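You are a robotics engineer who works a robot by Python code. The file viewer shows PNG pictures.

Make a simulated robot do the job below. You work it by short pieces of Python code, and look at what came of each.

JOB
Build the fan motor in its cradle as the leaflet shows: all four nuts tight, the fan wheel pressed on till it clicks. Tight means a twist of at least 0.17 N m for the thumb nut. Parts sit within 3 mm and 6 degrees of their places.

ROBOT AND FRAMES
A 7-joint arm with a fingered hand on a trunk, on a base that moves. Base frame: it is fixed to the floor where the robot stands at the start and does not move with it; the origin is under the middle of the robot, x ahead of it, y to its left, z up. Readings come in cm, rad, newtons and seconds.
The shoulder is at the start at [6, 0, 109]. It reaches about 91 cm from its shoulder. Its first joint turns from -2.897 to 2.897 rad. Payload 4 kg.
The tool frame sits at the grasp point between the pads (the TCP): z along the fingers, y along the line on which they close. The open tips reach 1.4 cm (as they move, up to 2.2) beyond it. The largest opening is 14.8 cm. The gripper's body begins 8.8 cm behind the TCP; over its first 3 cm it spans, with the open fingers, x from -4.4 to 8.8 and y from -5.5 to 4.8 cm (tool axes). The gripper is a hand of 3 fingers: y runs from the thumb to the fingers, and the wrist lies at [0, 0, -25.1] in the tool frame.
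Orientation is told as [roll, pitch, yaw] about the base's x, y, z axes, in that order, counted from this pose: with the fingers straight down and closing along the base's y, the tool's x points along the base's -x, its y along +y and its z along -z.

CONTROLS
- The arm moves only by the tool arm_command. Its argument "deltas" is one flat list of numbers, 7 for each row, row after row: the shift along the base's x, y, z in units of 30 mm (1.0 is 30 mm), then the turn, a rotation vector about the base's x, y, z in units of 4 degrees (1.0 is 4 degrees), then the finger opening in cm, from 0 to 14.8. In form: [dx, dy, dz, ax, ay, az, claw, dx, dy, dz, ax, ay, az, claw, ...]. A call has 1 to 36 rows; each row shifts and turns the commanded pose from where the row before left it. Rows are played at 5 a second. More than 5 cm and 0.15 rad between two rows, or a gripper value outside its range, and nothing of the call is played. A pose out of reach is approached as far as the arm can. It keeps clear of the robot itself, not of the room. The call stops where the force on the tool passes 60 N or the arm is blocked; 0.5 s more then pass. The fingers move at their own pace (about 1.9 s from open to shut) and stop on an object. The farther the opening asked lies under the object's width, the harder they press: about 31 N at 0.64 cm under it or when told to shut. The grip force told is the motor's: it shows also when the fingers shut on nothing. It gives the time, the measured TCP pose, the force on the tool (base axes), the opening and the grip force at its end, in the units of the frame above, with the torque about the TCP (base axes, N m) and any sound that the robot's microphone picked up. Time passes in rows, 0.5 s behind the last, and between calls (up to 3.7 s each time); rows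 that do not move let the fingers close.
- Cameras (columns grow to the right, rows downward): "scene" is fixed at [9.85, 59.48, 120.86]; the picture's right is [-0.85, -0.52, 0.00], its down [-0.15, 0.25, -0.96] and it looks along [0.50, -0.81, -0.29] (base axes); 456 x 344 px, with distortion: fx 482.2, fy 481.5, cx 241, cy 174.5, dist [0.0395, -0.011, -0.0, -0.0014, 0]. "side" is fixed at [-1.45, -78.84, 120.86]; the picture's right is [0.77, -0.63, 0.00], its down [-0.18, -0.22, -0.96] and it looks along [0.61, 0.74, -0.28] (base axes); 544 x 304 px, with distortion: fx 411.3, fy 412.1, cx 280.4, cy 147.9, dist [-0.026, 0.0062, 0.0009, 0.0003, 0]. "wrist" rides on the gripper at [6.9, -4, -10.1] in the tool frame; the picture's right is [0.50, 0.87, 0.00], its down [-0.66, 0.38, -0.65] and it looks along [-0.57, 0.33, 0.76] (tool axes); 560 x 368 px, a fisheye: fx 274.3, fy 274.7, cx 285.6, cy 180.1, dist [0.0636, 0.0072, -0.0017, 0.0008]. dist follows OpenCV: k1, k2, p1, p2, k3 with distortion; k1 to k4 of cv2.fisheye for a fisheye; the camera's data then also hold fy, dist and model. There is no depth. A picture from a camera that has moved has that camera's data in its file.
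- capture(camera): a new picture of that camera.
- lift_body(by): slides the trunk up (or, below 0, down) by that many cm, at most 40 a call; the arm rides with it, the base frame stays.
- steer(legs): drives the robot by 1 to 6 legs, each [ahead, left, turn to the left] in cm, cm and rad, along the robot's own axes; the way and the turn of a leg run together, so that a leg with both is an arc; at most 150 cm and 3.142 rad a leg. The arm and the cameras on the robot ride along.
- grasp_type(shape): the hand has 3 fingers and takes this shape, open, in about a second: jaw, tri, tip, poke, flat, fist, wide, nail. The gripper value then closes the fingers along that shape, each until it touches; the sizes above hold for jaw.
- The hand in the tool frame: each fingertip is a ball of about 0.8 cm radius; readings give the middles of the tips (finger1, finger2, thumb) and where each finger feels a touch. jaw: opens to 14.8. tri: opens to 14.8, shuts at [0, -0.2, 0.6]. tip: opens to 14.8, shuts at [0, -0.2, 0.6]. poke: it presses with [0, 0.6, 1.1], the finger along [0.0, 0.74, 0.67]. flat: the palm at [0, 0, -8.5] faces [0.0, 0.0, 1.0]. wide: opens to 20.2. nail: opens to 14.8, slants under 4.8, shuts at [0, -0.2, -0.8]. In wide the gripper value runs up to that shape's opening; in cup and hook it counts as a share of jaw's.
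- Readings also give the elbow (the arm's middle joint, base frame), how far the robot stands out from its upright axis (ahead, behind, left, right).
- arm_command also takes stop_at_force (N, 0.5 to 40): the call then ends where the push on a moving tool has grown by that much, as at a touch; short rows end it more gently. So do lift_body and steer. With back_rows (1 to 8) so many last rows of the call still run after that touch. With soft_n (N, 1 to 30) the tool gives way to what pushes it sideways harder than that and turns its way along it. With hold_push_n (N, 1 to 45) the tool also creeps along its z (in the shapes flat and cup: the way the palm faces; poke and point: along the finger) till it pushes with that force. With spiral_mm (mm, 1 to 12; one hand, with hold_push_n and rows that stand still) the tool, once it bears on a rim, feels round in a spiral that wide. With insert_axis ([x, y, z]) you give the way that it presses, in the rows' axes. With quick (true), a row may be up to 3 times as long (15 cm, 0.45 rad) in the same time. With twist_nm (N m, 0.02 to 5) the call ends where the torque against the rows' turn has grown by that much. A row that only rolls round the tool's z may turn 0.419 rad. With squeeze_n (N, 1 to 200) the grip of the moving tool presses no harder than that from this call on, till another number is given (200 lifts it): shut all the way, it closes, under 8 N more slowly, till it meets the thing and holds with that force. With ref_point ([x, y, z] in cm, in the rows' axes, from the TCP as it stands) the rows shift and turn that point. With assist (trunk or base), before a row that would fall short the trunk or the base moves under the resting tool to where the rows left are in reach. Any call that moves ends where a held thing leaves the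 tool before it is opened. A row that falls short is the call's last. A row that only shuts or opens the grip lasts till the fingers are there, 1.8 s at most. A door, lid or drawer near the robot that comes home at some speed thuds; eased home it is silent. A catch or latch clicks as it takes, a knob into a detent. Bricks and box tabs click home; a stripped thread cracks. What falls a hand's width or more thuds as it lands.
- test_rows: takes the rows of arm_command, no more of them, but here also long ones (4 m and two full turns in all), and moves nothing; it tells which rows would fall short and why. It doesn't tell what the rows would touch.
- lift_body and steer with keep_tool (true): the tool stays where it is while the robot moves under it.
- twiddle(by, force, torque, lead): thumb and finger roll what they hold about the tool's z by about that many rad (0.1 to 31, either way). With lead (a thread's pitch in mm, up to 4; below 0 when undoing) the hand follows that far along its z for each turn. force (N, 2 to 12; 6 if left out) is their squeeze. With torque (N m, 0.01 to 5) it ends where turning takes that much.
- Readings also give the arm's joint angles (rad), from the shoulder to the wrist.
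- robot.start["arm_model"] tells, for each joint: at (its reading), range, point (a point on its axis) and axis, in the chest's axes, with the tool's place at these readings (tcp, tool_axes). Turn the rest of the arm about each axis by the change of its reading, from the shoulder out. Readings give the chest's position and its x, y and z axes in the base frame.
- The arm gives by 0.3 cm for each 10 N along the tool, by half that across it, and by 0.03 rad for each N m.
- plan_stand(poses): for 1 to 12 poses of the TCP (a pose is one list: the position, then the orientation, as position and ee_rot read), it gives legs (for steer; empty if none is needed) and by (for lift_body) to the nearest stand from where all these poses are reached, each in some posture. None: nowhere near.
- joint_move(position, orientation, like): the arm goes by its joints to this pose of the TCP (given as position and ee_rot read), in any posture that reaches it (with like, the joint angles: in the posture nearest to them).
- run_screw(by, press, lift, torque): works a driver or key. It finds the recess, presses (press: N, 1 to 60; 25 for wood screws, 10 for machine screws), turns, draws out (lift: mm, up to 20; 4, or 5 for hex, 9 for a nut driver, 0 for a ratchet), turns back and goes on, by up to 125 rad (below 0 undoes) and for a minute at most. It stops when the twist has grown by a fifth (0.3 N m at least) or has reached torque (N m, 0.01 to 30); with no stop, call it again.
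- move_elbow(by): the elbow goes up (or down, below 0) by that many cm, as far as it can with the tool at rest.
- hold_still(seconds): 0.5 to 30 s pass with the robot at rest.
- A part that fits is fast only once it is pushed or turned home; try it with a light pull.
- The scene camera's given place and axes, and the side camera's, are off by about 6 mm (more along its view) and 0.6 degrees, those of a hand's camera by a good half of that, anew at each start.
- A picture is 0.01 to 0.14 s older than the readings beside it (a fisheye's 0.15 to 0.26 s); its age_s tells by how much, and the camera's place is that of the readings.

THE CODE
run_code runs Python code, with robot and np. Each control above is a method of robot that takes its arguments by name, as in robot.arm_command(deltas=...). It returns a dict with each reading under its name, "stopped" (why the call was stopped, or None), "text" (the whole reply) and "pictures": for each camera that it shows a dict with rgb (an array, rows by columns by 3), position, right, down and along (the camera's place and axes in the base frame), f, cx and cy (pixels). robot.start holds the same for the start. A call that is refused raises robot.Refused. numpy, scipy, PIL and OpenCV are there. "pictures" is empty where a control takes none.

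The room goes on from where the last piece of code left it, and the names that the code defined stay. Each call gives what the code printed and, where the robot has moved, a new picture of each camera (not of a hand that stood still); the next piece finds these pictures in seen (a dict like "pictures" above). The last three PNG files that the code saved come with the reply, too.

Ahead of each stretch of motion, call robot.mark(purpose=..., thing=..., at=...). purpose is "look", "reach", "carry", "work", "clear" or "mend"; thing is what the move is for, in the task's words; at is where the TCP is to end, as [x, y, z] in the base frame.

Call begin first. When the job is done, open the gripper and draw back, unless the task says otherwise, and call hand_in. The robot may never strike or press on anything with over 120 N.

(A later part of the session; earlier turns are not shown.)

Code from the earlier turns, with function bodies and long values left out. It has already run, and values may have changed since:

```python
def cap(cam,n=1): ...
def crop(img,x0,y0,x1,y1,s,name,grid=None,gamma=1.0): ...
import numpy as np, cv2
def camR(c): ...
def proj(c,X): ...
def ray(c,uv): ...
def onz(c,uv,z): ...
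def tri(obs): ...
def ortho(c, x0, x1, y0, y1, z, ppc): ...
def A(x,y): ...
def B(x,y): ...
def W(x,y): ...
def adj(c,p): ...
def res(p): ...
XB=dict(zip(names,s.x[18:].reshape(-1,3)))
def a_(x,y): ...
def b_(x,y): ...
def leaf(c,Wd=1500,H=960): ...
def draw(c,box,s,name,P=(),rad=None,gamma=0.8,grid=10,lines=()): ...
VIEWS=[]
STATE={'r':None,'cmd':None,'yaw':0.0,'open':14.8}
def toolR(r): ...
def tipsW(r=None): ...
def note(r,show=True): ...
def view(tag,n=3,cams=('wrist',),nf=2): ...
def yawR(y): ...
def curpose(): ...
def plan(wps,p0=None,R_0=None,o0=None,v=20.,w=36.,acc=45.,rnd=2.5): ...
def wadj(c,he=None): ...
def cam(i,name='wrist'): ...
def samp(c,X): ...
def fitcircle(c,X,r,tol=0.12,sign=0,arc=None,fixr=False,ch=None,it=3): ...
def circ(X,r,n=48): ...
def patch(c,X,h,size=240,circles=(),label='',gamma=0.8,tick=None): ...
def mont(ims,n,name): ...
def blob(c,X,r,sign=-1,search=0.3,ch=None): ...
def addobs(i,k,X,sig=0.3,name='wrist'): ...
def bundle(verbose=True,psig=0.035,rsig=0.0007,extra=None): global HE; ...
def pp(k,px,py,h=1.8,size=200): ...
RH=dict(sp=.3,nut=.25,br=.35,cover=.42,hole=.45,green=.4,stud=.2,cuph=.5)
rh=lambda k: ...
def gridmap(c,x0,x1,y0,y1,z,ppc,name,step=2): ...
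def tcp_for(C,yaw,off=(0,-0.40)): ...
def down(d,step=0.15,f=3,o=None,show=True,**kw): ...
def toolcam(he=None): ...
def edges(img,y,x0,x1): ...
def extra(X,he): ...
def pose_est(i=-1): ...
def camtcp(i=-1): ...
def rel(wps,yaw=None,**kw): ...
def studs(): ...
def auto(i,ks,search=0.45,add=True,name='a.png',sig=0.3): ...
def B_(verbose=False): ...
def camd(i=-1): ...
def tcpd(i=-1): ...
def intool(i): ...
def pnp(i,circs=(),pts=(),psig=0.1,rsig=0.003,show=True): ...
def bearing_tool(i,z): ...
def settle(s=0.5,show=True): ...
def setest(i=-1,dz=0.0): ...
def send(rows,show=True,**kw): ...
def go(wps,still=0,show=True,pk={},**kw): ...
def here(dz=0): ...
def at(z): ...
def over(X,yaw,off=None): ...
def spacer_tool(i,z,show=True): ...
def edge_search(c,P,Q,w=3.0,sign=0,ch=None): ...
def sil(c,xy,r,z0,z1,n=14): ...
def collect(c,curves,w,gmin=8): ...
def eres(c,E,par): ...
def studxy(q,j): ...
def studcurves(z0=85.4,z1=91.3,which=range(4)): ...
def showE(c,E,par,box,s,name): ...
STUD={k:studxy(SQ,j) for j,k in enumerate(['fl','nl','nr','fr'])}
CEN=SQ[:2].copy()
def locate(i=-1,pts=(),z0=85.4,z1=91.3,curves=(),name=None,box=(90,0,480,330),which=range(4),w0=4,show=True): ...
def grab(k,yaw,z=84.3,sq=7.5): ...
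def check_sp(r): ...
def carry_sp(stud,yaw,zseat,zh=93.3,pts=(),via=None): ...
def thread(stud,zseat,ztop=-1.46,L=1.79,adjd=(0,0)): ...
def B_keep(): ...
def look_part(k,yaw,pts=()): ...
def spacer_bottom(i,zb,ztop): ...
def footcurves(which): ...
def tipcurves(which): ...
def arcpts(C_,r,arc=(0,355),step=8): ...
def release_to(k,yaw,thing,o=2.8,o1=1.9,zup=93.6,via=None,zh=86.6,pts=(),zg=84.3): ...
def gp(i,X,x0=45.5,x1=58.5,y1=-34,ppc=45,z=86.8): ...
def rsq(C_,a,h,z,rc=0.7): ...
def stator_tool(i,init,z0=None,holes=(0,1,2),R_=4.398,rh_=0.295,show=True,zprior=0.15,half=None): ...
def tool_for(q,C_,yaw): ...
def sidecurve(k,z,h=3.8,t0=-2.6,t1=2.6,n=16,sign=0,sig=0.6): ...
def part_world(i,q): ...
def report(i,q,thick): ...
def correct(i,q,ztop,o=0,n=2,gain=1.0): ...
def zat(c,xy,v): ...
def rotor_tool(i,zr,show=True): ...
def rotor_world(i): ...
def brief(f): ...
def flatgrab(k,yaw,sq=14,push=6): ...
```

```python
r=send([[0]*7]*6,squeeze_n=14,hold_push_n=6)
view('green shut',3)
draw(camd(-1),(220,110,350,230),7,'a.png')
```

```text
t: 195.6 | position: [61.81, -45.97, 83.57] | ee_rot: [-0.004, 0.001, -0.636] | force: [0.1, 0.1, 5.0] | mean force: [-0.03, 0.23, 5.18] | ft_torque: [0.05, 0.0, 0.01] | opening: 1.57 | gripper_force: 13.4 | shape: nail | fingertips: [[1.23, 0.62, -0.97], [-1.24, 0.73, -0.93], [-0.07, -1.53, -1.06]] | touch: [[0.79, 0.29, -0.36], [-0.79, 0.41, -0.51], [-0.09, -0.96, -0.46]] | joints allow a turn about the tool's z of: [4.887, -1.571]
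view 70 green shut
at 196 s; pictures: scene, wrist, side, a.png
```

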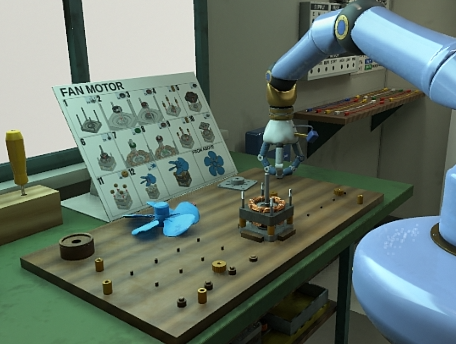

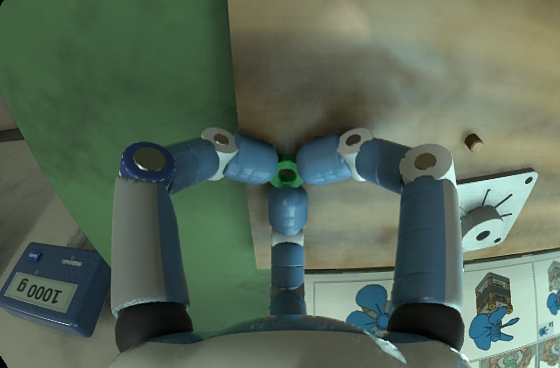

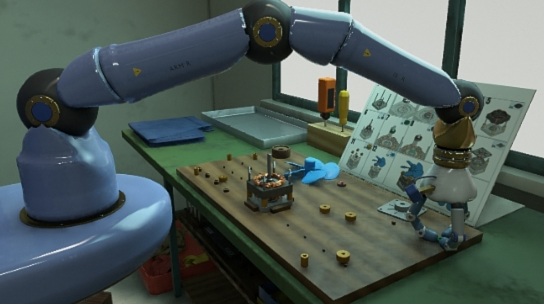

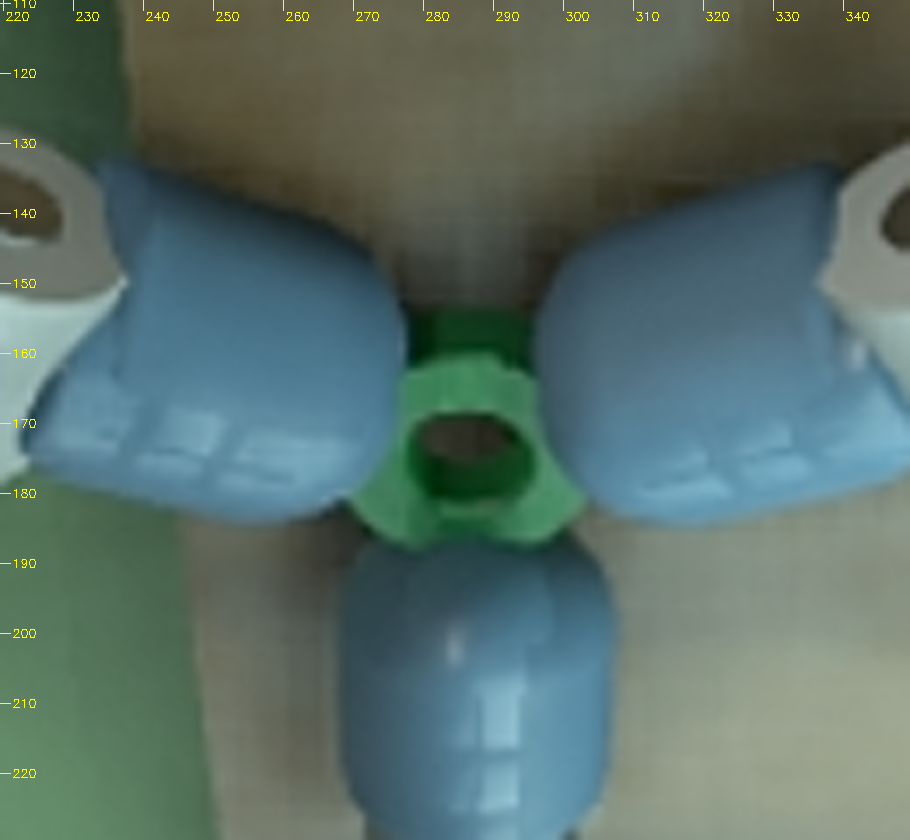

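```python
i=view('green shut b',4,cams=('wrist','side','scene'))
ims=[]
for nm in('scene','side'):
    c=cam(-1,nm)
    u=proj(c,np.array([[*CEN,95.05]]))[0]
    P=[[*CEN,95.05],[*CEN,89.4]]+[[*STUD[k],91.79] for k in STUD]
    draw(c,(int(u[0])-40,int(u[1])-10,int(u[0])+40,int(u[1])+60),10,nm+'.png',P=P)
brief(bearing_tool);brief(intool);brief(fitcircle)
```

```text
view 71 green shut b
## bearing_tool (i, z)
intool i () ->t onz t (285.5, 175) z () ->X fitcircle t, X 0.56 0.08 -1 (0, 0.5, 0.5) ('ch',) () unpack_seque ->X, rr ->e, X rr, e btuple return_value
## intool (i)
dict toolcam () () ->t VIEWS i [] 'wrist' [] 'rgb' [] t 'rgb' -> t return_value
## fitcircle (c, X, r, tol=0.12, sign=0, arc=None, fixr=False, ch=None, it=3)
make_cell make_cell make_cell make_cell
np .array|self X float () ->X, r ->r0
np .radians|self arc jif_not_none np .linspace|self 0 360 72 False ('endpoint',) () jump_forward np .concatenate|self np .reshape|self arc (-1, 2) () get_iter p q blist get_iter for_iter unpack_seque ->p, q np .linspace|self p, q max int abs q, p - () 4 / () 3 () () list_append jump_backwar end_for ->q ->p () () ->a
range it () get_iter for_iter ->k
np .linspace|self tol unary_negati tol 41 () ->t np .maximum|self r, t + 0.0 () ->rr
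X np .stack|self np .cos|self a () None None bslice None btuple [] rr * np .sin|self a () None None bslice None btuple [] rr * 0 a None None bslice None btuple [] * rr * blist -1 () + ->P
samp c, P () ->I ch jif_not_none I .mean|self -1 () jump_forward I np .array|self ch np .float32 () @ ->I
cv2 .GaussianBlur|self I (5, 1) 1.0 () ->I np .gradient|self I 1 ('axis',) () ->G sign 0 bool(==) jif_false np .abs|self G () jump_forward G sign * ->G
0 G None None bslice None 2 bslice btuple -> 0 G None None bslice -2 None bslice btuple ->
G .argmax|self 1 () ->j G .max|self 1 () ->w
np .clip|self G 0.6 w None None bslice None btuple [] * - 0 None () np .abs|self np .arange|self 41 () j None None bslice None btuple [] - () 8 < * ->Gm Gm rr * .sum|self 1 () Gm .sum|self 1 () 1e-09 + / ->e
w 0.25 np .percentile|self w 75 () * > ->ok X None 2 binary_slice np .c_ np .cos|self a () e * np .sin|self a () e * btuple [] + ->E
E fixr ok r0 btuple <code object <lambda make_functio set_function ->f
least_squares f X 0 [] X 1 [] r blist 'cauchy' 0.02 ('loss', 'f_scale') () ->s s .x None 2 binary_slice X None 2 -> fixr to_bool jif_false r0 jump_forward s .x 2 [] ->r
tol 0.8 *= ->tol jump_backwar
end_for
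X, r float np .median|self np .abs|self s .fun () () () btuple return_value
->q ->p reraise
at 196 s; pictures: scene.png, side.png
```

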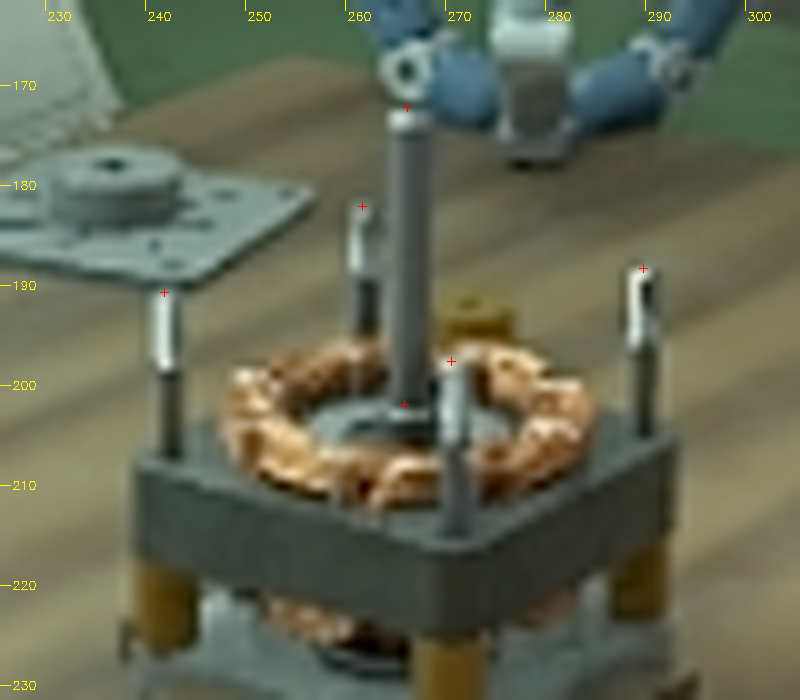

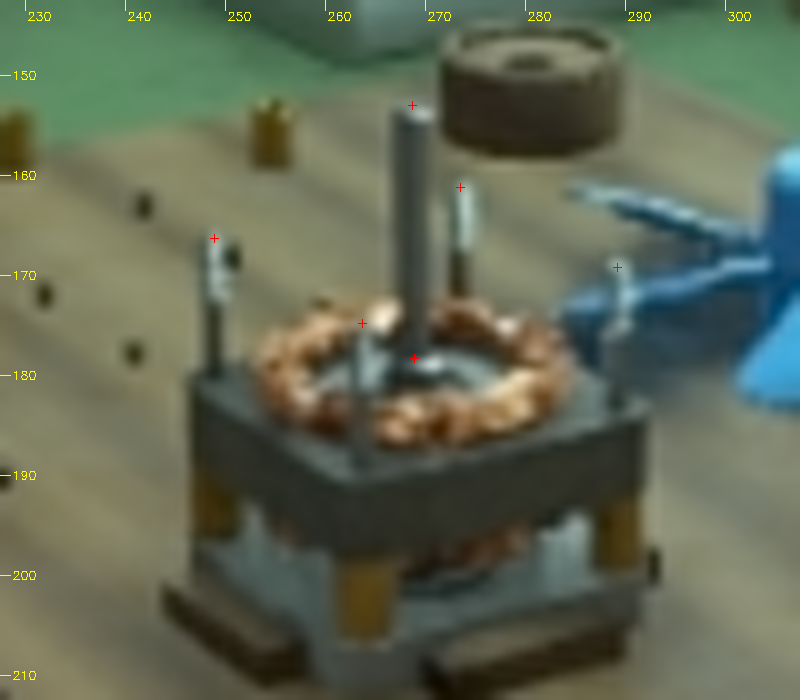

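```python
def ring_tool(i,z,r,sign=1,ch=None,tol=0.08):
    t=intool(i); X=onz(t,(286,174),z)
    X,rr,e=fitcircle(t,X,r,tol*1.5,sign,ch=ch)
    X,rr,e=fitcircle(t,X,rr,tol,sign,ch=ch)
    return X,rr,e
Xg,rr,e=ring_tool(71,-0.72,0.45,ch=(0,1,0)); print(Xg,rr,e)
robot.mark(purpose='carry',thing='green ring',at=[*CEN,90.0])
STATE['est']=(np.array([61.9,-46.05,83.62]),STATE['est'][1])
xy=over(CEN,-36.2,Xg[:2]); p=here()
r=go([dict(p=at(86.5),v=4.5,rnd=1),dict(p=[*(p[:2]+(xy-p[:2])*0.12),92],v=16,rnd=3),dict(p=[*(p[:2]+(xy-p[:2])*0.72),98],v=20,rnd=4),dict(p=[*xy,98],v=20,rnd=1.2),dict(p=[*xy,96.3],v=6)],still=3)
view('green over shaft',3,cams=('wrist','side','scene'))
locate(-1,z0=89.2)
Xg,rr,e=ring_tool(-1,-0.72,0.45,ch=(0,1,0)); print(Xg,rr,e)
draw(camd(-1),(220,70,350,200),7,'a.png',P=[[*CEN,94.95]])
```

```text
[-0.163  0.048 -0.72 ] 0.4218122918138542 0.014626649189775603
t: 199.6 | position: [48.21, -13.28, 96.0] | ee_rot: [-0.004, 0.003, -0.636] | force: [0.5, -1.0, 0.4] | mean force: [-0.05, -0.15, 0.02] | ft_torque: [-0.01, -0.01, 0.01] | opening: 1.56 | gripper_force: 13.4 | shape: nail | fingertips: [[1.19, 0.58, -0.89], [-1.13, 0.7, -0.94], [0.05, -1.56, -0.94]] | touch: [[0.77, 0.32, -0.54], [-0.81, 0.48, -0.46], [-0.16, -0.87, -0.45]] | joints allow a turn about the tool's z of: [5.061, -2.094]
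rows 20 err [-0.16  0.12 -0.3 ] rot err deg [0.07 0.09 0.  ]
view 72 green over shaft
locate 72 [-0.066  0.004  0.    -0.     0.001 -0.   ] n 56 med 0.2 [] tcp [ 48.228 -13.229  95.936] tilt [-0.005 -0.   ]
[-0.195  0.054 -0.72 ] 0.45769379248767417 0.01611944771590007
at 200 s; pictures: scene, wrist, side, a.png
```

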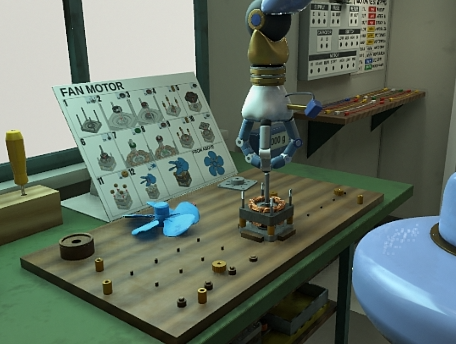

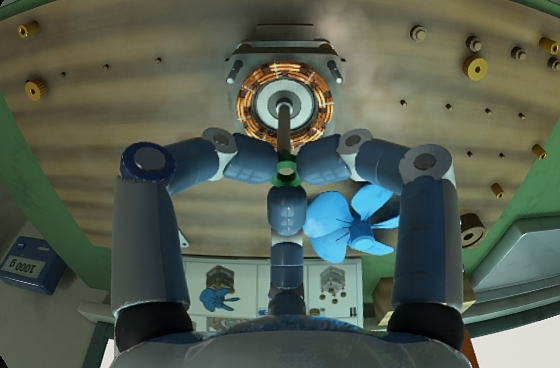

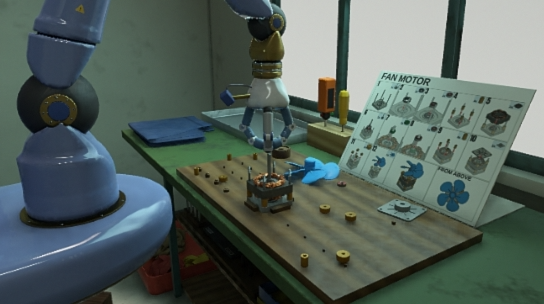

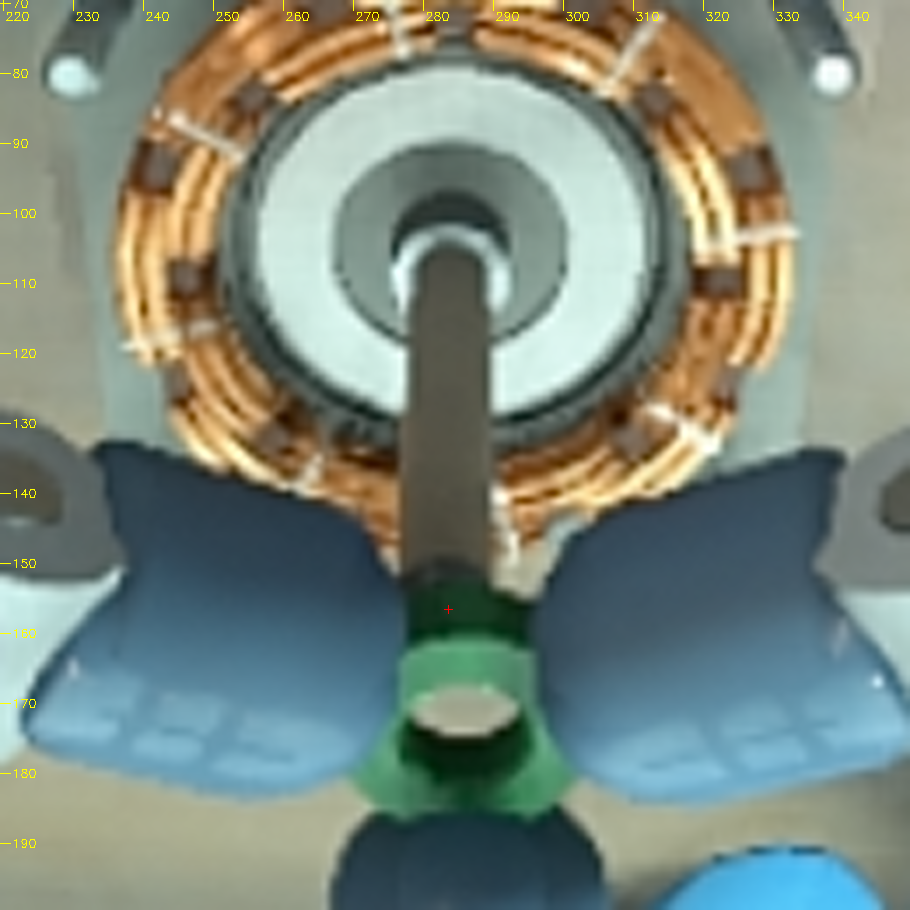

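```python
def latoff(c,xy,r,z0,z1,w=2.0,n=14):
    # lateral offset (cm) of a vertical rod against its expected silhouette, per height
    P,N=sil(c,xy,r,z0,z1,n)
    uv,nn,g,ok,blue=edge_search(c,P,P+N*0.02,w,0,None)
    u=proj(c,P); du=(proj(c,P+N*0.1)-u)/0.1
    d=((uv-u)*du).sum(1)/(du*du).sum(1)
    a,b=d[:n],d[n:]; good=ok[:n]&ok[n:]&(g[:n]>4)&(g[n:]>4)
    lat=(N[0]-N[n]); lat=lat/np.linalg.norm(lat)
    return P[:n,2],(a-b)/2,(a+b)/2,good,lat[:2]
def shaft_meas(i,z0=90.6,z1=94.4,wz=(89.9,94.2),show=True):
    A=[];B=[]
    for nm in('scene','side'):
        c=cam(i,nm); so=[]
        for k in STUD:
            z,o,wd,g,lat=latoff(c,STUD[k],0.245,90.0,91.4,1.8)
            if g.sum()>4: so.append(np.median(o[g]))
        z,o,wd,g,lat=latoff(c,CEN,0.39,z0,z1,2.0,20)
        if show: print(nm,'studs',np.round(so,2),'shaft',np.round(o[g],2),'w',np.round(np.median(wd[g]),2),'lat',lat)
        if g.sum()>3: A.append(lat*(np.mean(z[g])-85.3)/9.7);B.append(np.median(o[g])-np.median(so))
    c=camd(i)
    z,o,wd,g,lat=latoff(c,CEN,0.39,*wz,3.0,16)
    if show: print('wrist shaft',np.round(o[g],2),'w',np.round(np.median(wd[g]),2),'lat',lat)
    hi=g&(z>z.mean())
    A.append(3*lat*(np.mean(z[hi])-85.3)/9.7);B.append(3*np.median(o[hi]))
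    s=np.linalg.lstsq(np.array(A),np.array(B),rcond=None)[0]
    print('shaft top off',s,'res',np.array(A)@s-B)
    return CEN+s
ST=shaft_meas(72)
c=camd(72)
for r_,sg in((1.98,-1),(1.22,1)):
    for z in(88.63,88.73):
        print(r_,z,fitcircle(c,[*CEN,z],r_,0.12,sg))
p,R=tcpd(72)
for z in(-0.65,-0.72,-0.8):
    Xg,rr,e=ring_tool(72,z,0.45,ch=(0,1,0)); print(Xg,rr,e,p+R@Xg)
t=intool(72)
print(fitcircle(t,[-0.19,0.05,-0.2],0.45,0.1,-1,arc=(120,180)))
draw(t,(255,140,315,200),15,'a.png',P=np.r_[circ([-0.195,0.054,-0.72],0.455,24),circ([-0.195,0.054,-0.72],0.92,24),circ([-0.195,0.054,-0.2],0.455,24),circ([-0.195,0.054,-0.2],0.92,24)],gamma=0.55)
```

```text
scene studs [-0.02 -0.02  0.05  0.08] shaft [-0.09  0.   -0.   -0.    0.    0.01 -0.17 -0.17  0.09  0.13 -0.17  0.13  0.1   0.1  -0.17 -0.15 -0.15 -0.15 -0.15 -0.12] w 0.02 lat [0.882 0.471]
side studs [ 0.05 -0.    0.05 -0.04] shaft [ 0.01 -0.19 -0.14 -0.15 -0.15 -0.15 -0.15 -0.15 -0.14 -0.14 -0.14 -0.13  0.08  0.08  0.09  0.07  0.06  0.06 -0.13 -0.09] w 0.18 lat [-0.794  0.608]
wrist shaft [-0.06 -0.03 -0.04 -0.07 -0.03 -0.03 -0.02 -0.02 -0.05  0.02 -0.04  0.   -0.04 -0.04  0.   -0.02] w 0.01 lat [0.125 0.992]
shaft top off [ 0.076 -0.056] res [ 0.093  0.088 -0.03 ]
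1.98 88.63 (array([ 48.567, -13.494,  88.63 ]), np.float64(1.9951974671661032), 0.015319662624839081)
1.98 88.73 (array([ 48.518, -13.485,  88.73 ]), np.float64(1.9840869562518382), 0.012611756420239484)
1.22 88.63 (array([ 48.546, -13.491,  88.63 ]), np.float64(1.2260540440524854), 0.011403271148448302)
1.22 88.73 (array([ 48.5  , -13.483,  88.73 ]), np.float64(1.2180660499301874), 0.012133864078411327)
[-0.254  0.086 -0.65 ] 0.46066056060819144 0.015898867757130092 [ 48.487 -13.311  96.585]
[-0.195  0.054 -0.72 ] 0.45769379248767417 0.01611944771590007 [ 48.421 -13.301  96.655]
[-0.135  0.021 -0.8  ] 0.45258323288513086 0.015016683313203355 [ 48.353 -13.292  96.735]
(array([-0.163,  0.009, -0.2  ]), np.float64(0.4408759438829164), 0.0029623428480333724)
at 200 s; pictures: a.png
```

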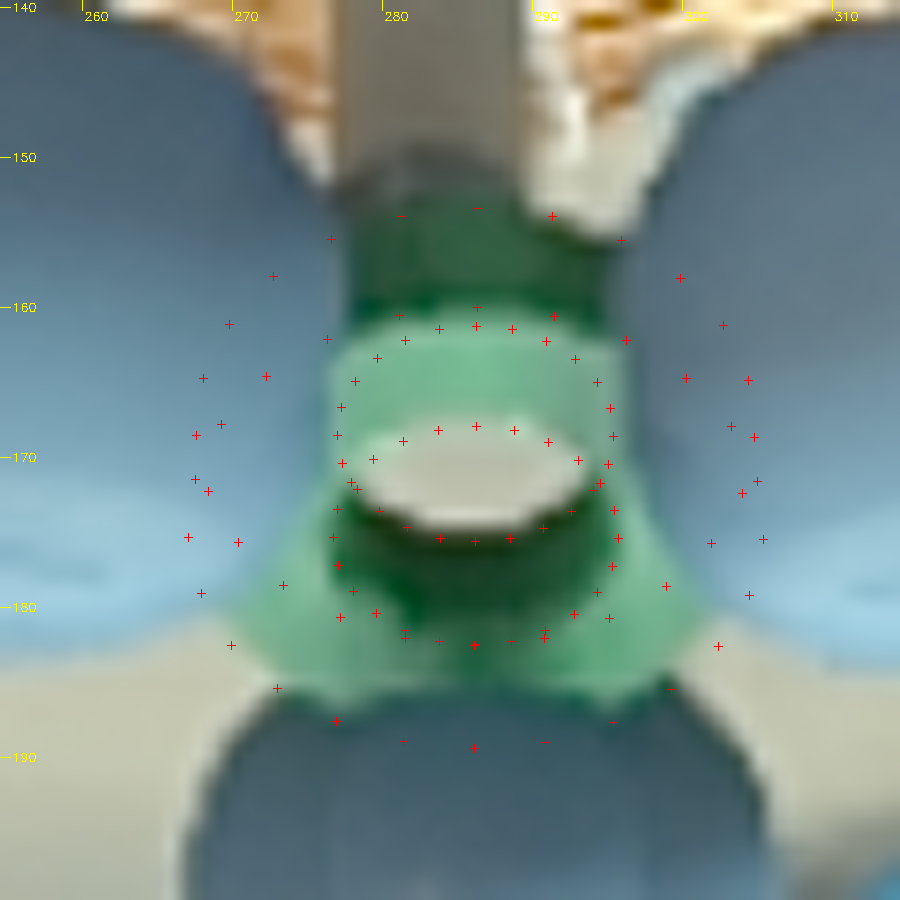

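```python
d=np.array([0.17,-0.18])
r=send([[d[0]/6,d[1]/6,-0.4/3,0,0,0,0]]*2+[[0]*7]*2,stop_at_force=2.5)
view('green near shaft',3,cams=('wrist','side','scene'))
locate(-1,z0=89.2)
p,R=tcpd(-1); print('ring',p+R@np.array([-0.133,0.0,-0.2]))
c=camd(-1)
z,o,wd,g,lat=latoff(c,CEN,0.39,90,94.0,3.0,16); print(np.round(o[g],2),lat)
print(ring_tool(-1,-0.72,0.45,ch=(0,1,0)))
draw(c,(255,130,315,200),13,'a.png',P=np.r_[circ([*CEN,94.95],0.28,16)],gamma=0.55)
```

```text
t: 200.7 | position: [48.49, -13.56, 95.18] | ee_rot: [-0.004, 0.003, -0.636] | force: [-0.3, 0.0, 0.0] | mean force: [-0.32, 0.08, -0.12] | ft_torque: [0.01, -0.01, 0.01] | opening: 1.56 | gripper_force: 14.0 | shape: nail | fingertips: [[1.19, 0.58, -0.89], [-1.13, 0.7, -0.94], [0.05, -1.56, -0.94]] | touch: [[0.72, 0.27, -0.48], [-0.84, 0.52, -0.47], [-0.1, -0.94, -0.47]] | joints allow a turn about the tool's z of: [5.061, -2.967]
view 73 green near shaft
locate 73 [-0.104  0.023  0.     0.001  0.001  0.   ] n 56 med 0.16 [] tcp [ 48.494 -13.473  95.218] tilt [-0.005  0.001]
ring [ 48.602 -13.551  95.417]
[-0.   -0.03  0.05 -0.03 -0.02 -0.02 -0.03 -0.03 -0.02  0.07 -0.01 -0.02 -0.01 -0.03 -0.08 -0.01] [0.098 0.995]
(array([-0.164,  0.05 , -0.72 ]), np.float64(0.4530306239247396), 0.023552221324183414)
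at 201 s; pictures: scene, wrist, side, a.png
```

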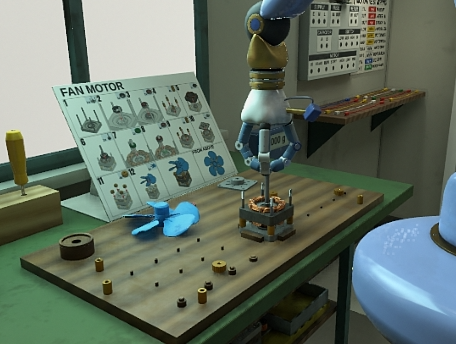

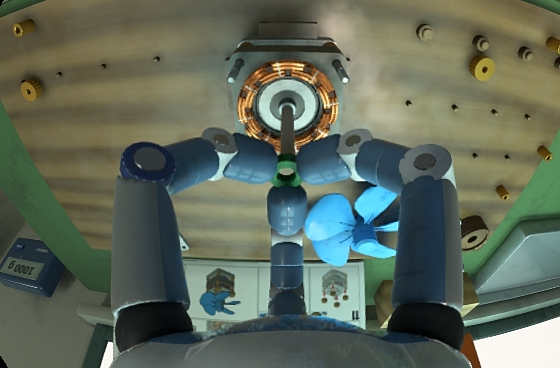

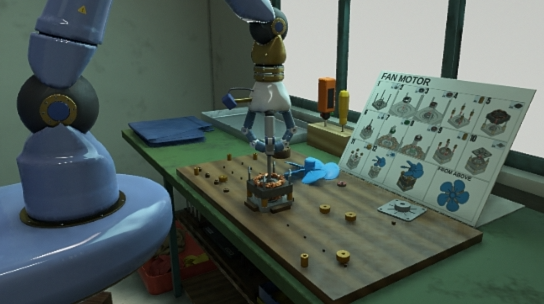

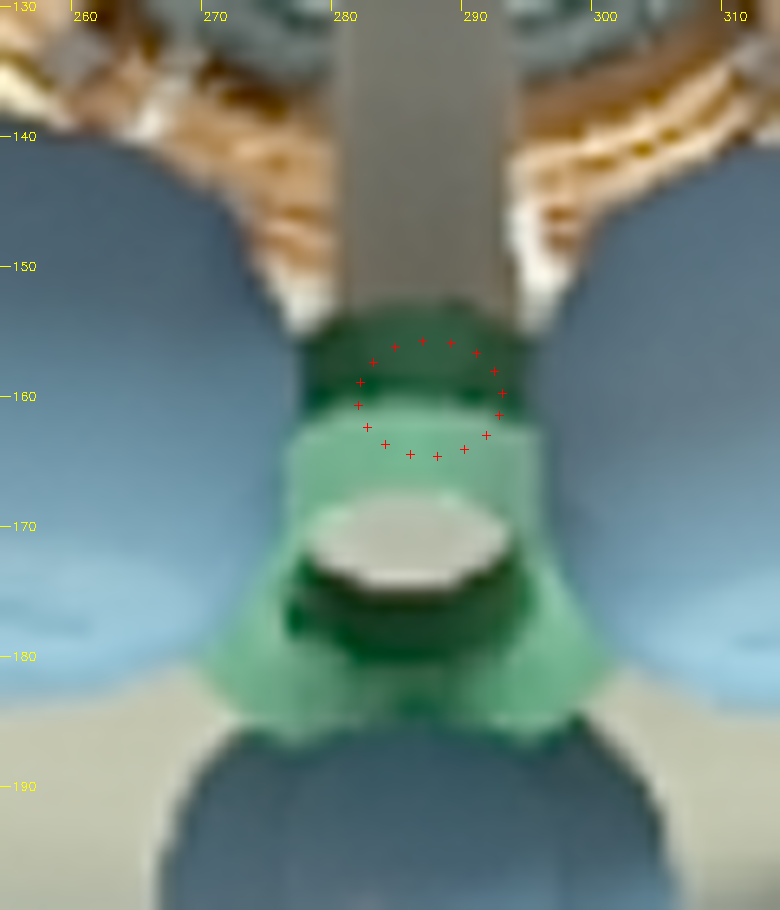

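```python
rows=[[-0.04/3,0.04/3,-0.2/3,0,0,0,0]]+[[0,0,-0.2/3,0,0,0,0]]*4+[[0,0,-0.48/3,0,0,0,0]]*9
r=send(rows,stop_at_force=2.5)
view('green threaded',3,cams=('wrist','side','scene'))
locate(-1,z0=89.2)
draw(camd(-1),(180,60,390,240),5,'a.png',gamma=0.7)
```

```text
t: 203.9 | position: [48.34, -13.38, 89.84] | ee_rot: [-0.004, 0.003, -0.636] | force: [-1.0, 0.0, -0.1] | ft_torque: [0.0, 0.01, -0.02] | opening: 1.56 | gripper_force: 14.0 | shape: nail | fingertips: [[1.19, 0.58, -0.89], [-1.22, 0.72, -0.93], [0.05, -1.56, -0.94]] | touch: [[0.74, 0.31, -0.36], [-0.68, 0.56, -0.48], [-0.08, -0.92, -0.58]] | joints allow a turn about the tool's z of: [5.061, -2.967]
view 74 green threaded
locate 74 [ 0.112  0.068 -0.     0.001 -0.     0.002] n 112 med 0.21 [] tcp [ 48.405 -13.399  89.824] tilt [-0.006 -0.   ]
at 204 s; pictures: scene, wrist, side, a.png
```

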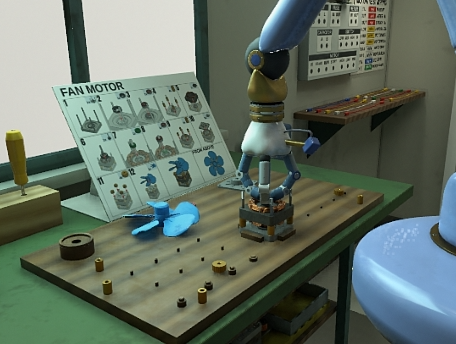

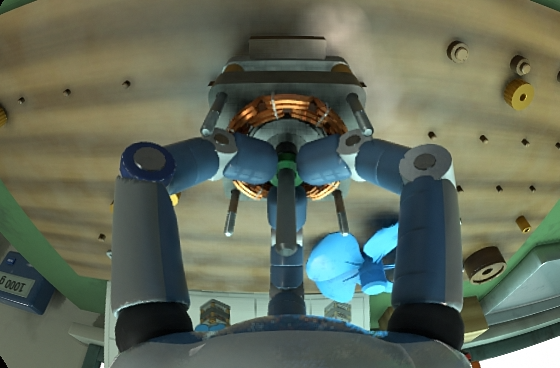

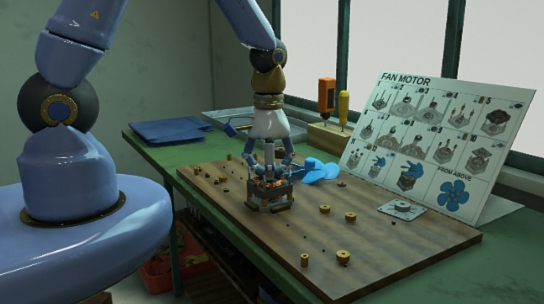

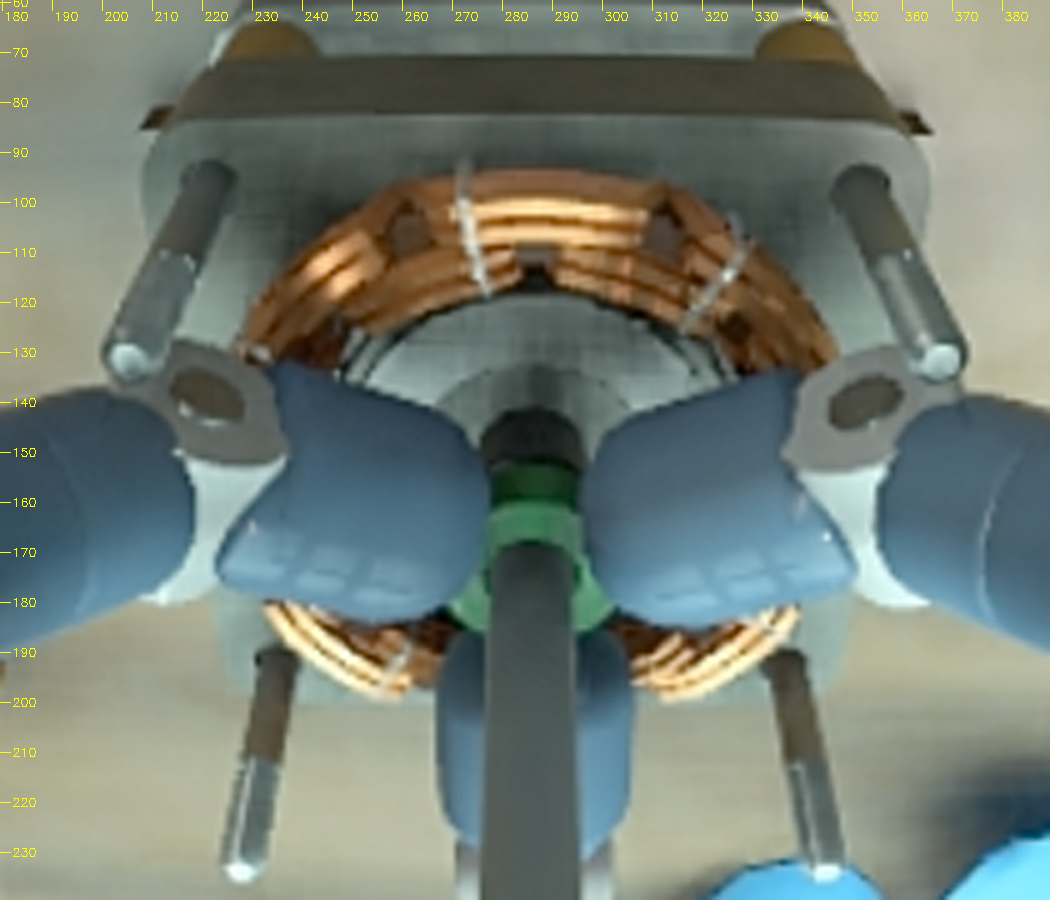

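```python
setest(-1)
release_to('br2',5,'second bearing',o=3.5,o1=2.4,zup=96.6,zh=86.4,zg=83.8,pts=())
draw(camd(-1),(170,40,400,240),4,'a.png',P=[XB['br2']])
view('above br2 b',3,cams=('wrist','side','scene'))
c=cam(-1,'scene');u=proj(c,np.array([[*CEN,95.05]]))[0]
draw(c,(int(u[0])-40,int(u[1])-10,int(u[0])+40,int(u[1])+60),10,'scene.png',P=[[*CEN,89.36],[*CEN,89.86]])
```

```text
t: 209.3 | position: [68.13, -16.64, 86.35] | ee_rot: [0.002, -0.003, 0.087] | force: [-0.7, 0.8, 0.9] | mean force: [0.33, 0.1, 0.16] | ft_torque: [-0.02, 0.01, -0.03] | opening: 3.4 | gripper_force: 0.0 | shape: nail | fingertips: [[2.22, 1.36, -0.87], [-2.18, 1.33, -0.78], [-0.01, -2.54, -0.74]] | joints allow a turn about the tool's z of: [5.411, -1.745]
rows 19 err [ 0.1  -0.14 -0.05] rot err deg [ 0.13 -0.16 -0.02]
view 75 above br2
locate 75 [ 0.039 -0.198  0.002 -0.    -0.    -0.   ] n 0 med None [array([-0.,  0.])] tcp [ 68.065 -16.746  86.491] tilt [0.004 0.001]
part [ 68.121 -16.433  84.486] 0.44681662700912755 [0.008 0.01  0.   ]
off [-0.029  0.255]
view 76 above br2 b
at 209 s; pictures: scene, wrist, side, a.png, scene.png
```

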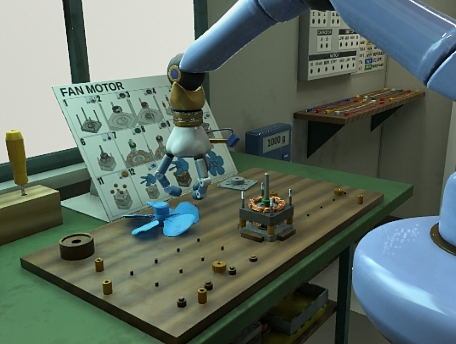

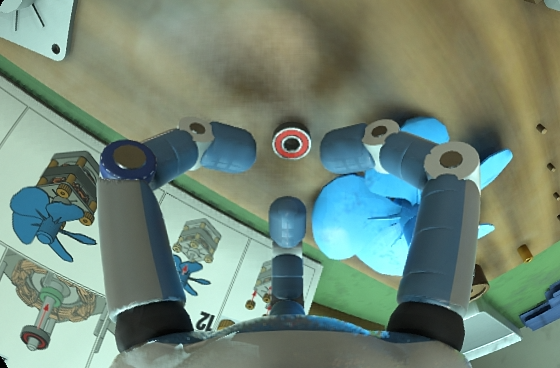

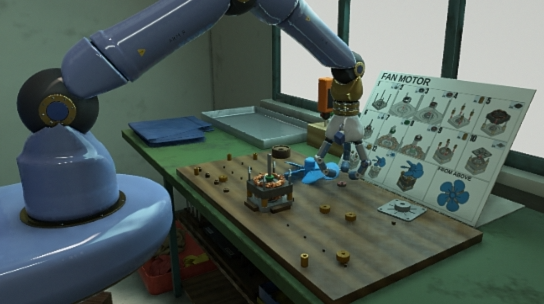

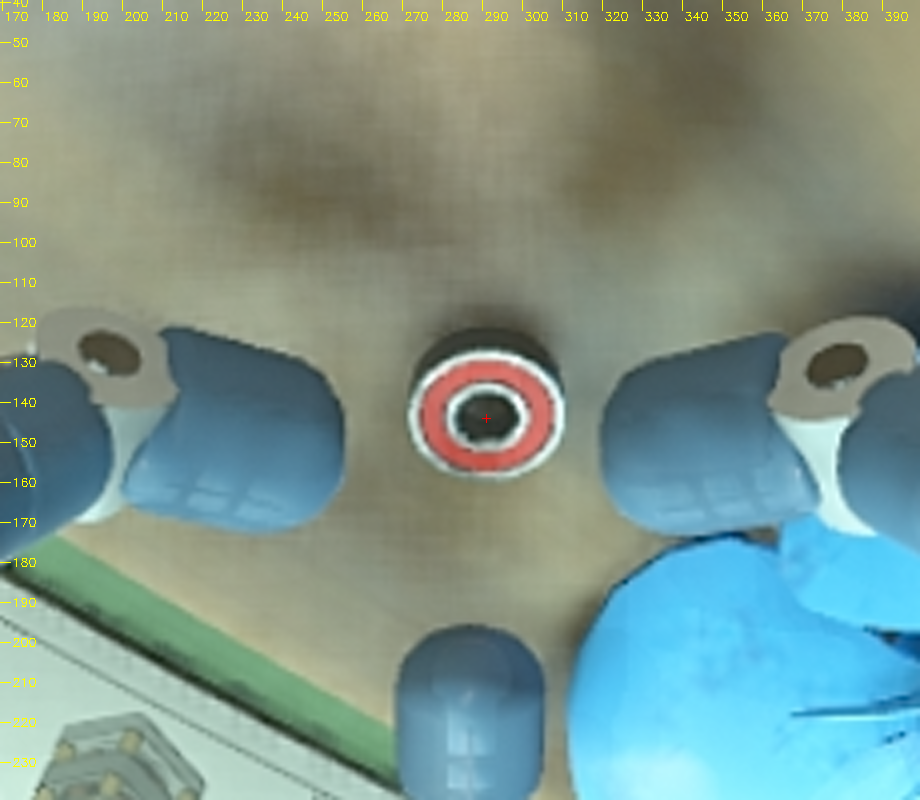

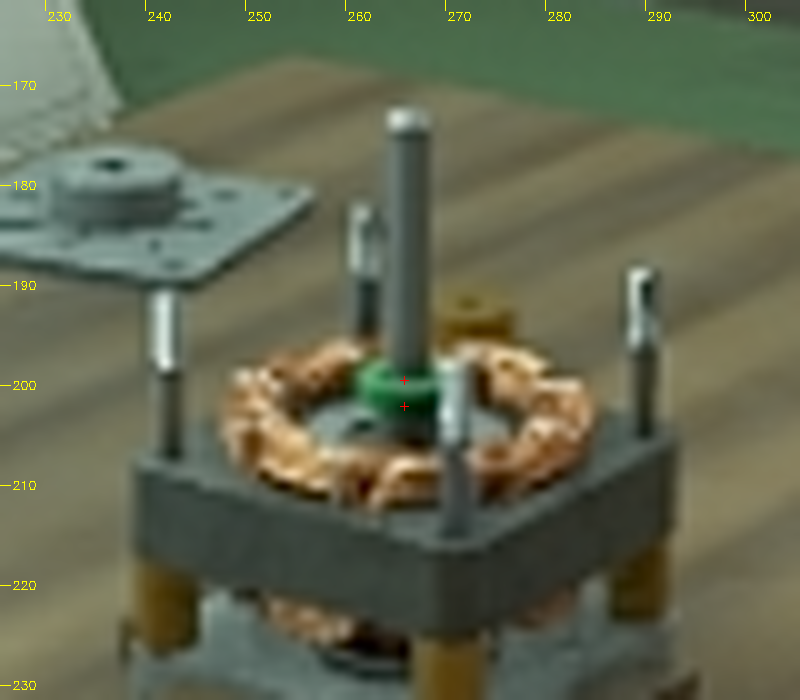

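```python
locate(-1,['br2'],which=(),show=False)
r=flatgrab('br2',5)
locate(-1,['br2'],which=())
off=over(XB['br2'],5)-tcpd()[0][:2]; print('off',off)
if np.linalg.norm(off)<0.25 and r['position'][2]<84.05:
    r=send([[0]*7]*6,squeeze_n=14,hold_push_n=6)
    view('br2 shut',3)
    print(bearing_tool(-1,-0.9))
draw(camd(-1),(220,110,350,230),7,'a.png')
```

```text
t: 212.2 | position: [68.13, -16.26, 83.77] | ee_rot: [0.002, -0.003, 0.087] | force: [0.0, -0.3, 2.2] | ft_torque: [0.03, 0.0, -0.02] | opening: 3.52 | gripper_force: 0.0 | shape: nail | fingertips: [[2.15, 1.2, -0.85], [-2.19, 1.28, -0.92], [-0.01, -2.54, -0.74]] | touch: [[1.79, 1.06, -0.01], -, -] | joints allow a turn about the tool's z of: [5.411, -1.745] | stopped in row 12: the force on the tool changed by as much as was asked; the commanded pose now lies on the row's line, as far along as the tool got
view 77 br2 down
locate 77 [ 0.033 -0.173 -0.001 -0.    -0.    -0.   ] n 0 med None [array([-0., -0.])] tcp [ 68.163 -16.452  83.692] tilt [0.003 0.001]
off [-0.128 -0.039]
t: 214.0 | position: [68.08, -16.47, 83.62] | ee_rot: [0.0, -0.005, 0.087] | force: [-0.7, 0.1, 5.8] | mean force: [-0.13, 0.22, 4.64] | ft_torque: [0.0, 0.01, -0.06] | opening: 2.08 | gripper_force: 13.7 | shape: nail | fingertips: [[1.37, 0.82, -1.01], [-1.39, 0.8, -1.0], [0.06, -1.77, -0.99]] | touch: [[0.93, 0.41, -0.63], [-0.87, 0.64, -0.71], [-0.04, -1.29, -0.69]] | joints allow a turn about the tool's z of: [5.411, -1.745]
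view 78 br2 shut
(array([-0.16 , -0.017, -0.9  ]), np.float64(0.5814599581676388), 0.007786477160254546)
at 214 s; pictures: scene, wrist, side, a.png
```

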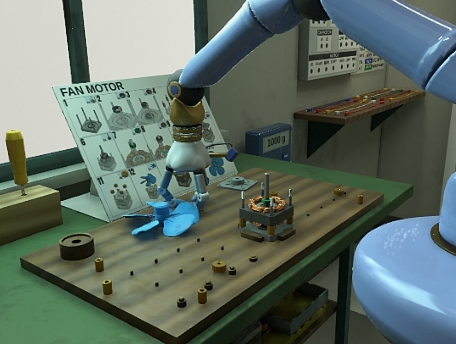

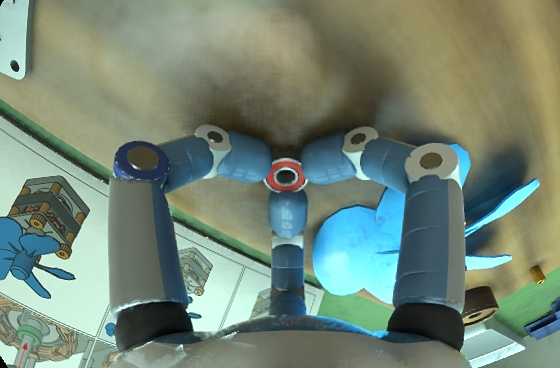

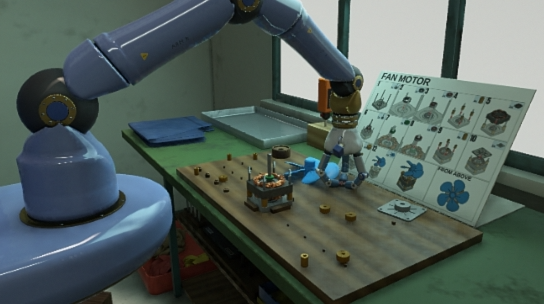

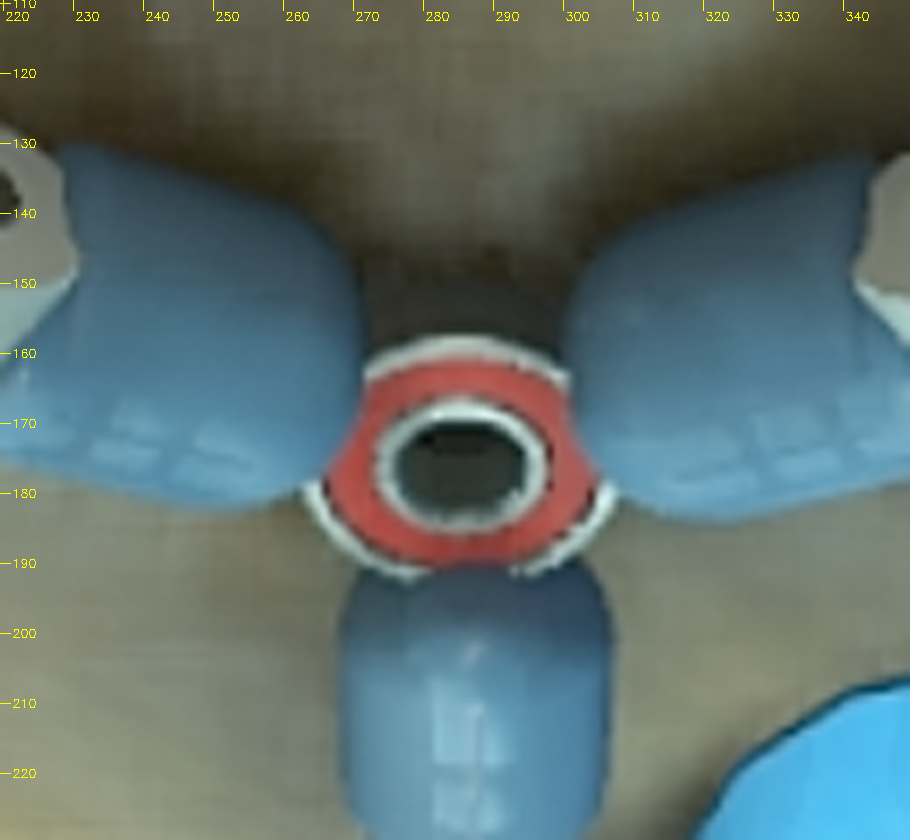

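```python
robot.mark(purpose='carry',thing='second bearing',at=[*CEN,89.7])
STATE['est']=(np.array([68.1,-16.45,83.45]),STATE['est'][1])
ST=np.array([48.535,-13.485])
xy=over(ST,-36.2,(-0.14,-0.02)); p=here()
r=go([dict(p=at(86.5),v=4.5,rnd=1),dict(p=at(91.5),v=16,rnd=2.5),dict(p=[*(p[:2]+(xy-p[:2])*0.45),97.8],v=20,rnd=4),dict(p=[*xy,97.8],yaw=-36.2,v=16,rnd=1.2),dict(p=[*xy,95.9],v=6)],still=3)
view('br2 over shaft',3,cams=('wrist','side','scene'))
locate(-1,z0=89.2)
p,R=tcpd(-1)
for z in(-0.9,-0.85,-0.8):
    X,rr,e=bearing_tool(-1,z); print(X,rr,e,p+R@X)
c=camd(-1)
z,o,wd,g,lat=latoff(c,CEN,0.39,90.3,94.0,3.0,16); print(np.round(o[g],2),lat)
draw(camd(-1),(220,70,350,200),7,'a.png',P=[[*ST,94.95]])
```

```text
t: 218.2 | position: [48.46, -13.29, 95.78] | ee_rot: [0.001, 0.002, -0.63] | force: [0.3, -0.3, 0.1] | mean force: [-0.22, 0.05, 0.12] | ft_torque: [-0.01, 0.01, 0.0] | opening: 1.99 | gripper_force: 14.1 | shape: nail | fingertips: [[1.39, 0.69, -1.02], [-1.31, 0.83, -0.9], [0.06, -1.77, -0.99]] | touch: [[1.06, 0.33, -0.69], [-0.89, 0.52, -0.79], [-0.1, -1.22, -0.68]] | joints allow a turn about the tool's z of: [5.061, -2.094]
rows 20 err [ 0.03  0.1  -0.12] rot err deg [0.11 0.06 0.1 ]
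view 79 br2 over shaft
locate 79 [ 0.014  0.058  0.     0.001 -0.     0.   ] n 56 med 0.21 [] tcp [ 48.44  -13.297  95.711] tilt [-0.002  0.004]
[-0.128 -0.037 -0.9  ] 0.577561779336073 0.007626612228197882 [ 48.524 -13.406  96.61 ]
[-0.166 -0.015 -0.85 ] 0.5803886246928578 0.007975491825764847 [ 48.567 -13.411  96.56 ]
[-0.2    0.004 -0.8  ] 0.5828311307355605 0.007454792700612556 [ 48.606 -13.415  96.51 ]
[-0.07 -0.05 -0.04  0.06 -0.02 -0.04 -0.04  0.05  0.03 -0.02 -0.04 -0.   -0.01  0.01  0.02  0.06] [0.107 0.994]
at 218 s; pictures: scene, wrist, side, a.png
```

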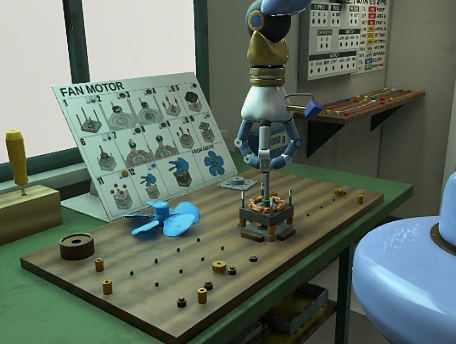

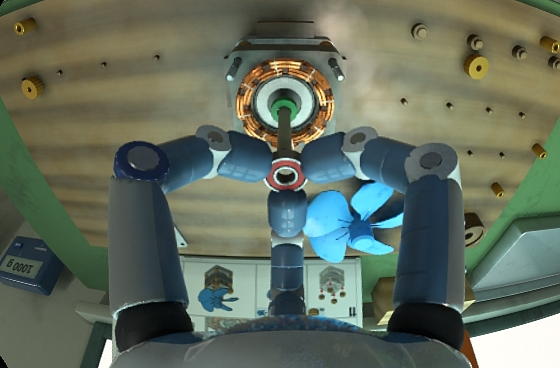

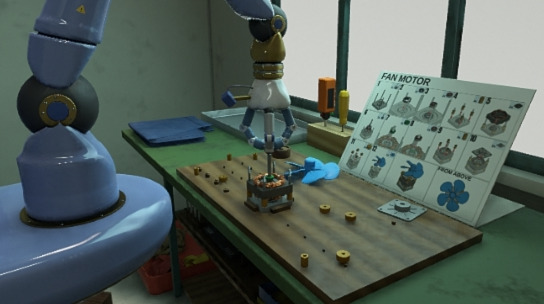

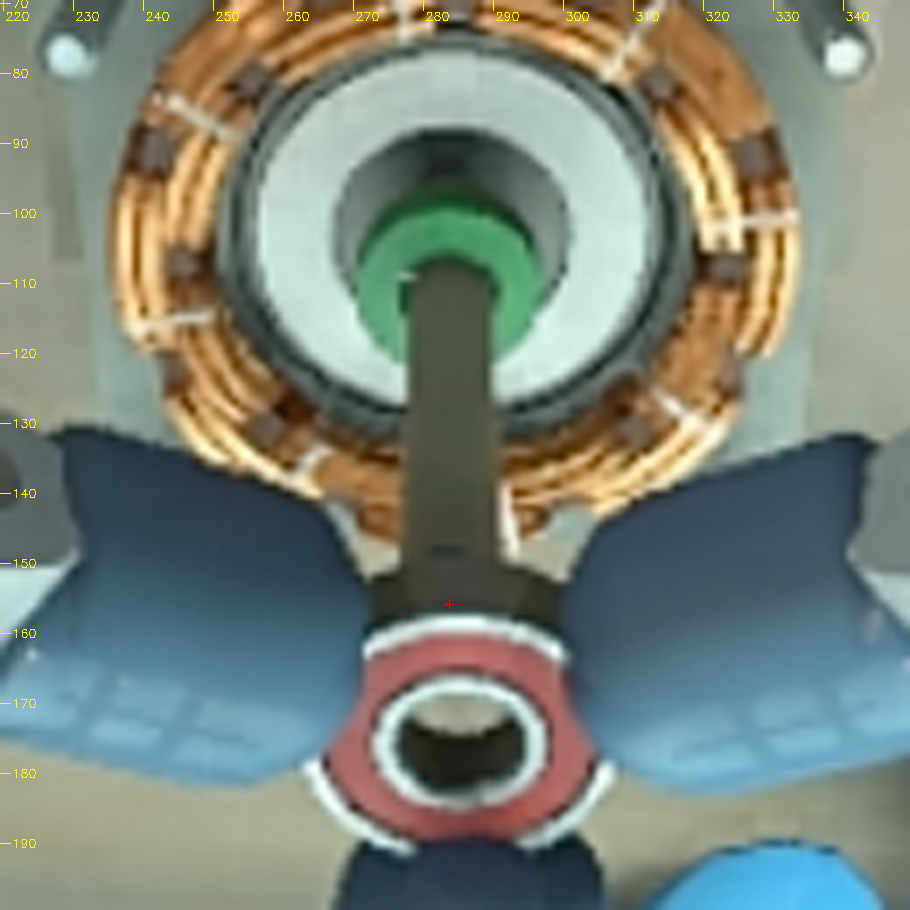

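```python
rows=[[-0.02/3,-0.05/3,-0.3/3,0,0,0,0],[0,0,-0.35/3,0,0,0,0]]+[[0,0,-0.2/3,0,0,0,0]]*4+[[0,0,-0.49/3,0,0,0,0]]*8+[[0,0,-0.15/3,0,0,0,0]]*7
r=send(rows,stop_at_force=3)
view('br2 threaded',3,cams=('wrist','side','scene'))
locate(-1,z0=89.2)
draw(camd(-1),(180,60,390,240),5,'a.png',gamma=0.7)
c=cam(-1,'scene');u=proj(c,np.array([[*CEN,95.05]]))[0]
draw(c,(int(u[0])-40,int(u[1])-10,int(u[0])+40,int(u[1])+60),10,'scene.png',P=[[*CEN,89.36],[*CEN,89.86]])
```

```text
t: 222.7 | position: [48.39, -13.34, 89.85] | ee_rot: [0.003, 0.003, -0.628] | force: [0.2, 0.1, 1.0] | ft_torque: [0.01, 0.03, 0.01] | opening: 2.02 | gripper_force: 13.3 | shape: nail | fingertips: [[1.39, 0.69, -1.02], [-1.32, 0.72, -1.03], [0.05, -1.83, -1.01]] | touch: [[1.02, 0.27, -0.74], [-0.89, 0.52, -0.67], [-0.14, -1.21, -0.67]] | joints allow a turn about the tool's z of: [5.061, -2.967] | stopped in row 20: the force on the tool changed by as much as was asked; the commanded pose now lies on the row's line, as far along as the tool got
view 80 br2 threaded
locate 80 [-0.022  0.038 -0.     0.001 -0.     0.002] n 112 med 0.19 [] tcp [ 48.419 -13.304  89.653] tilt [-0.002  0.005]
at 223 s; pictures: scene, wrist, side, a.png, scene.png
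```

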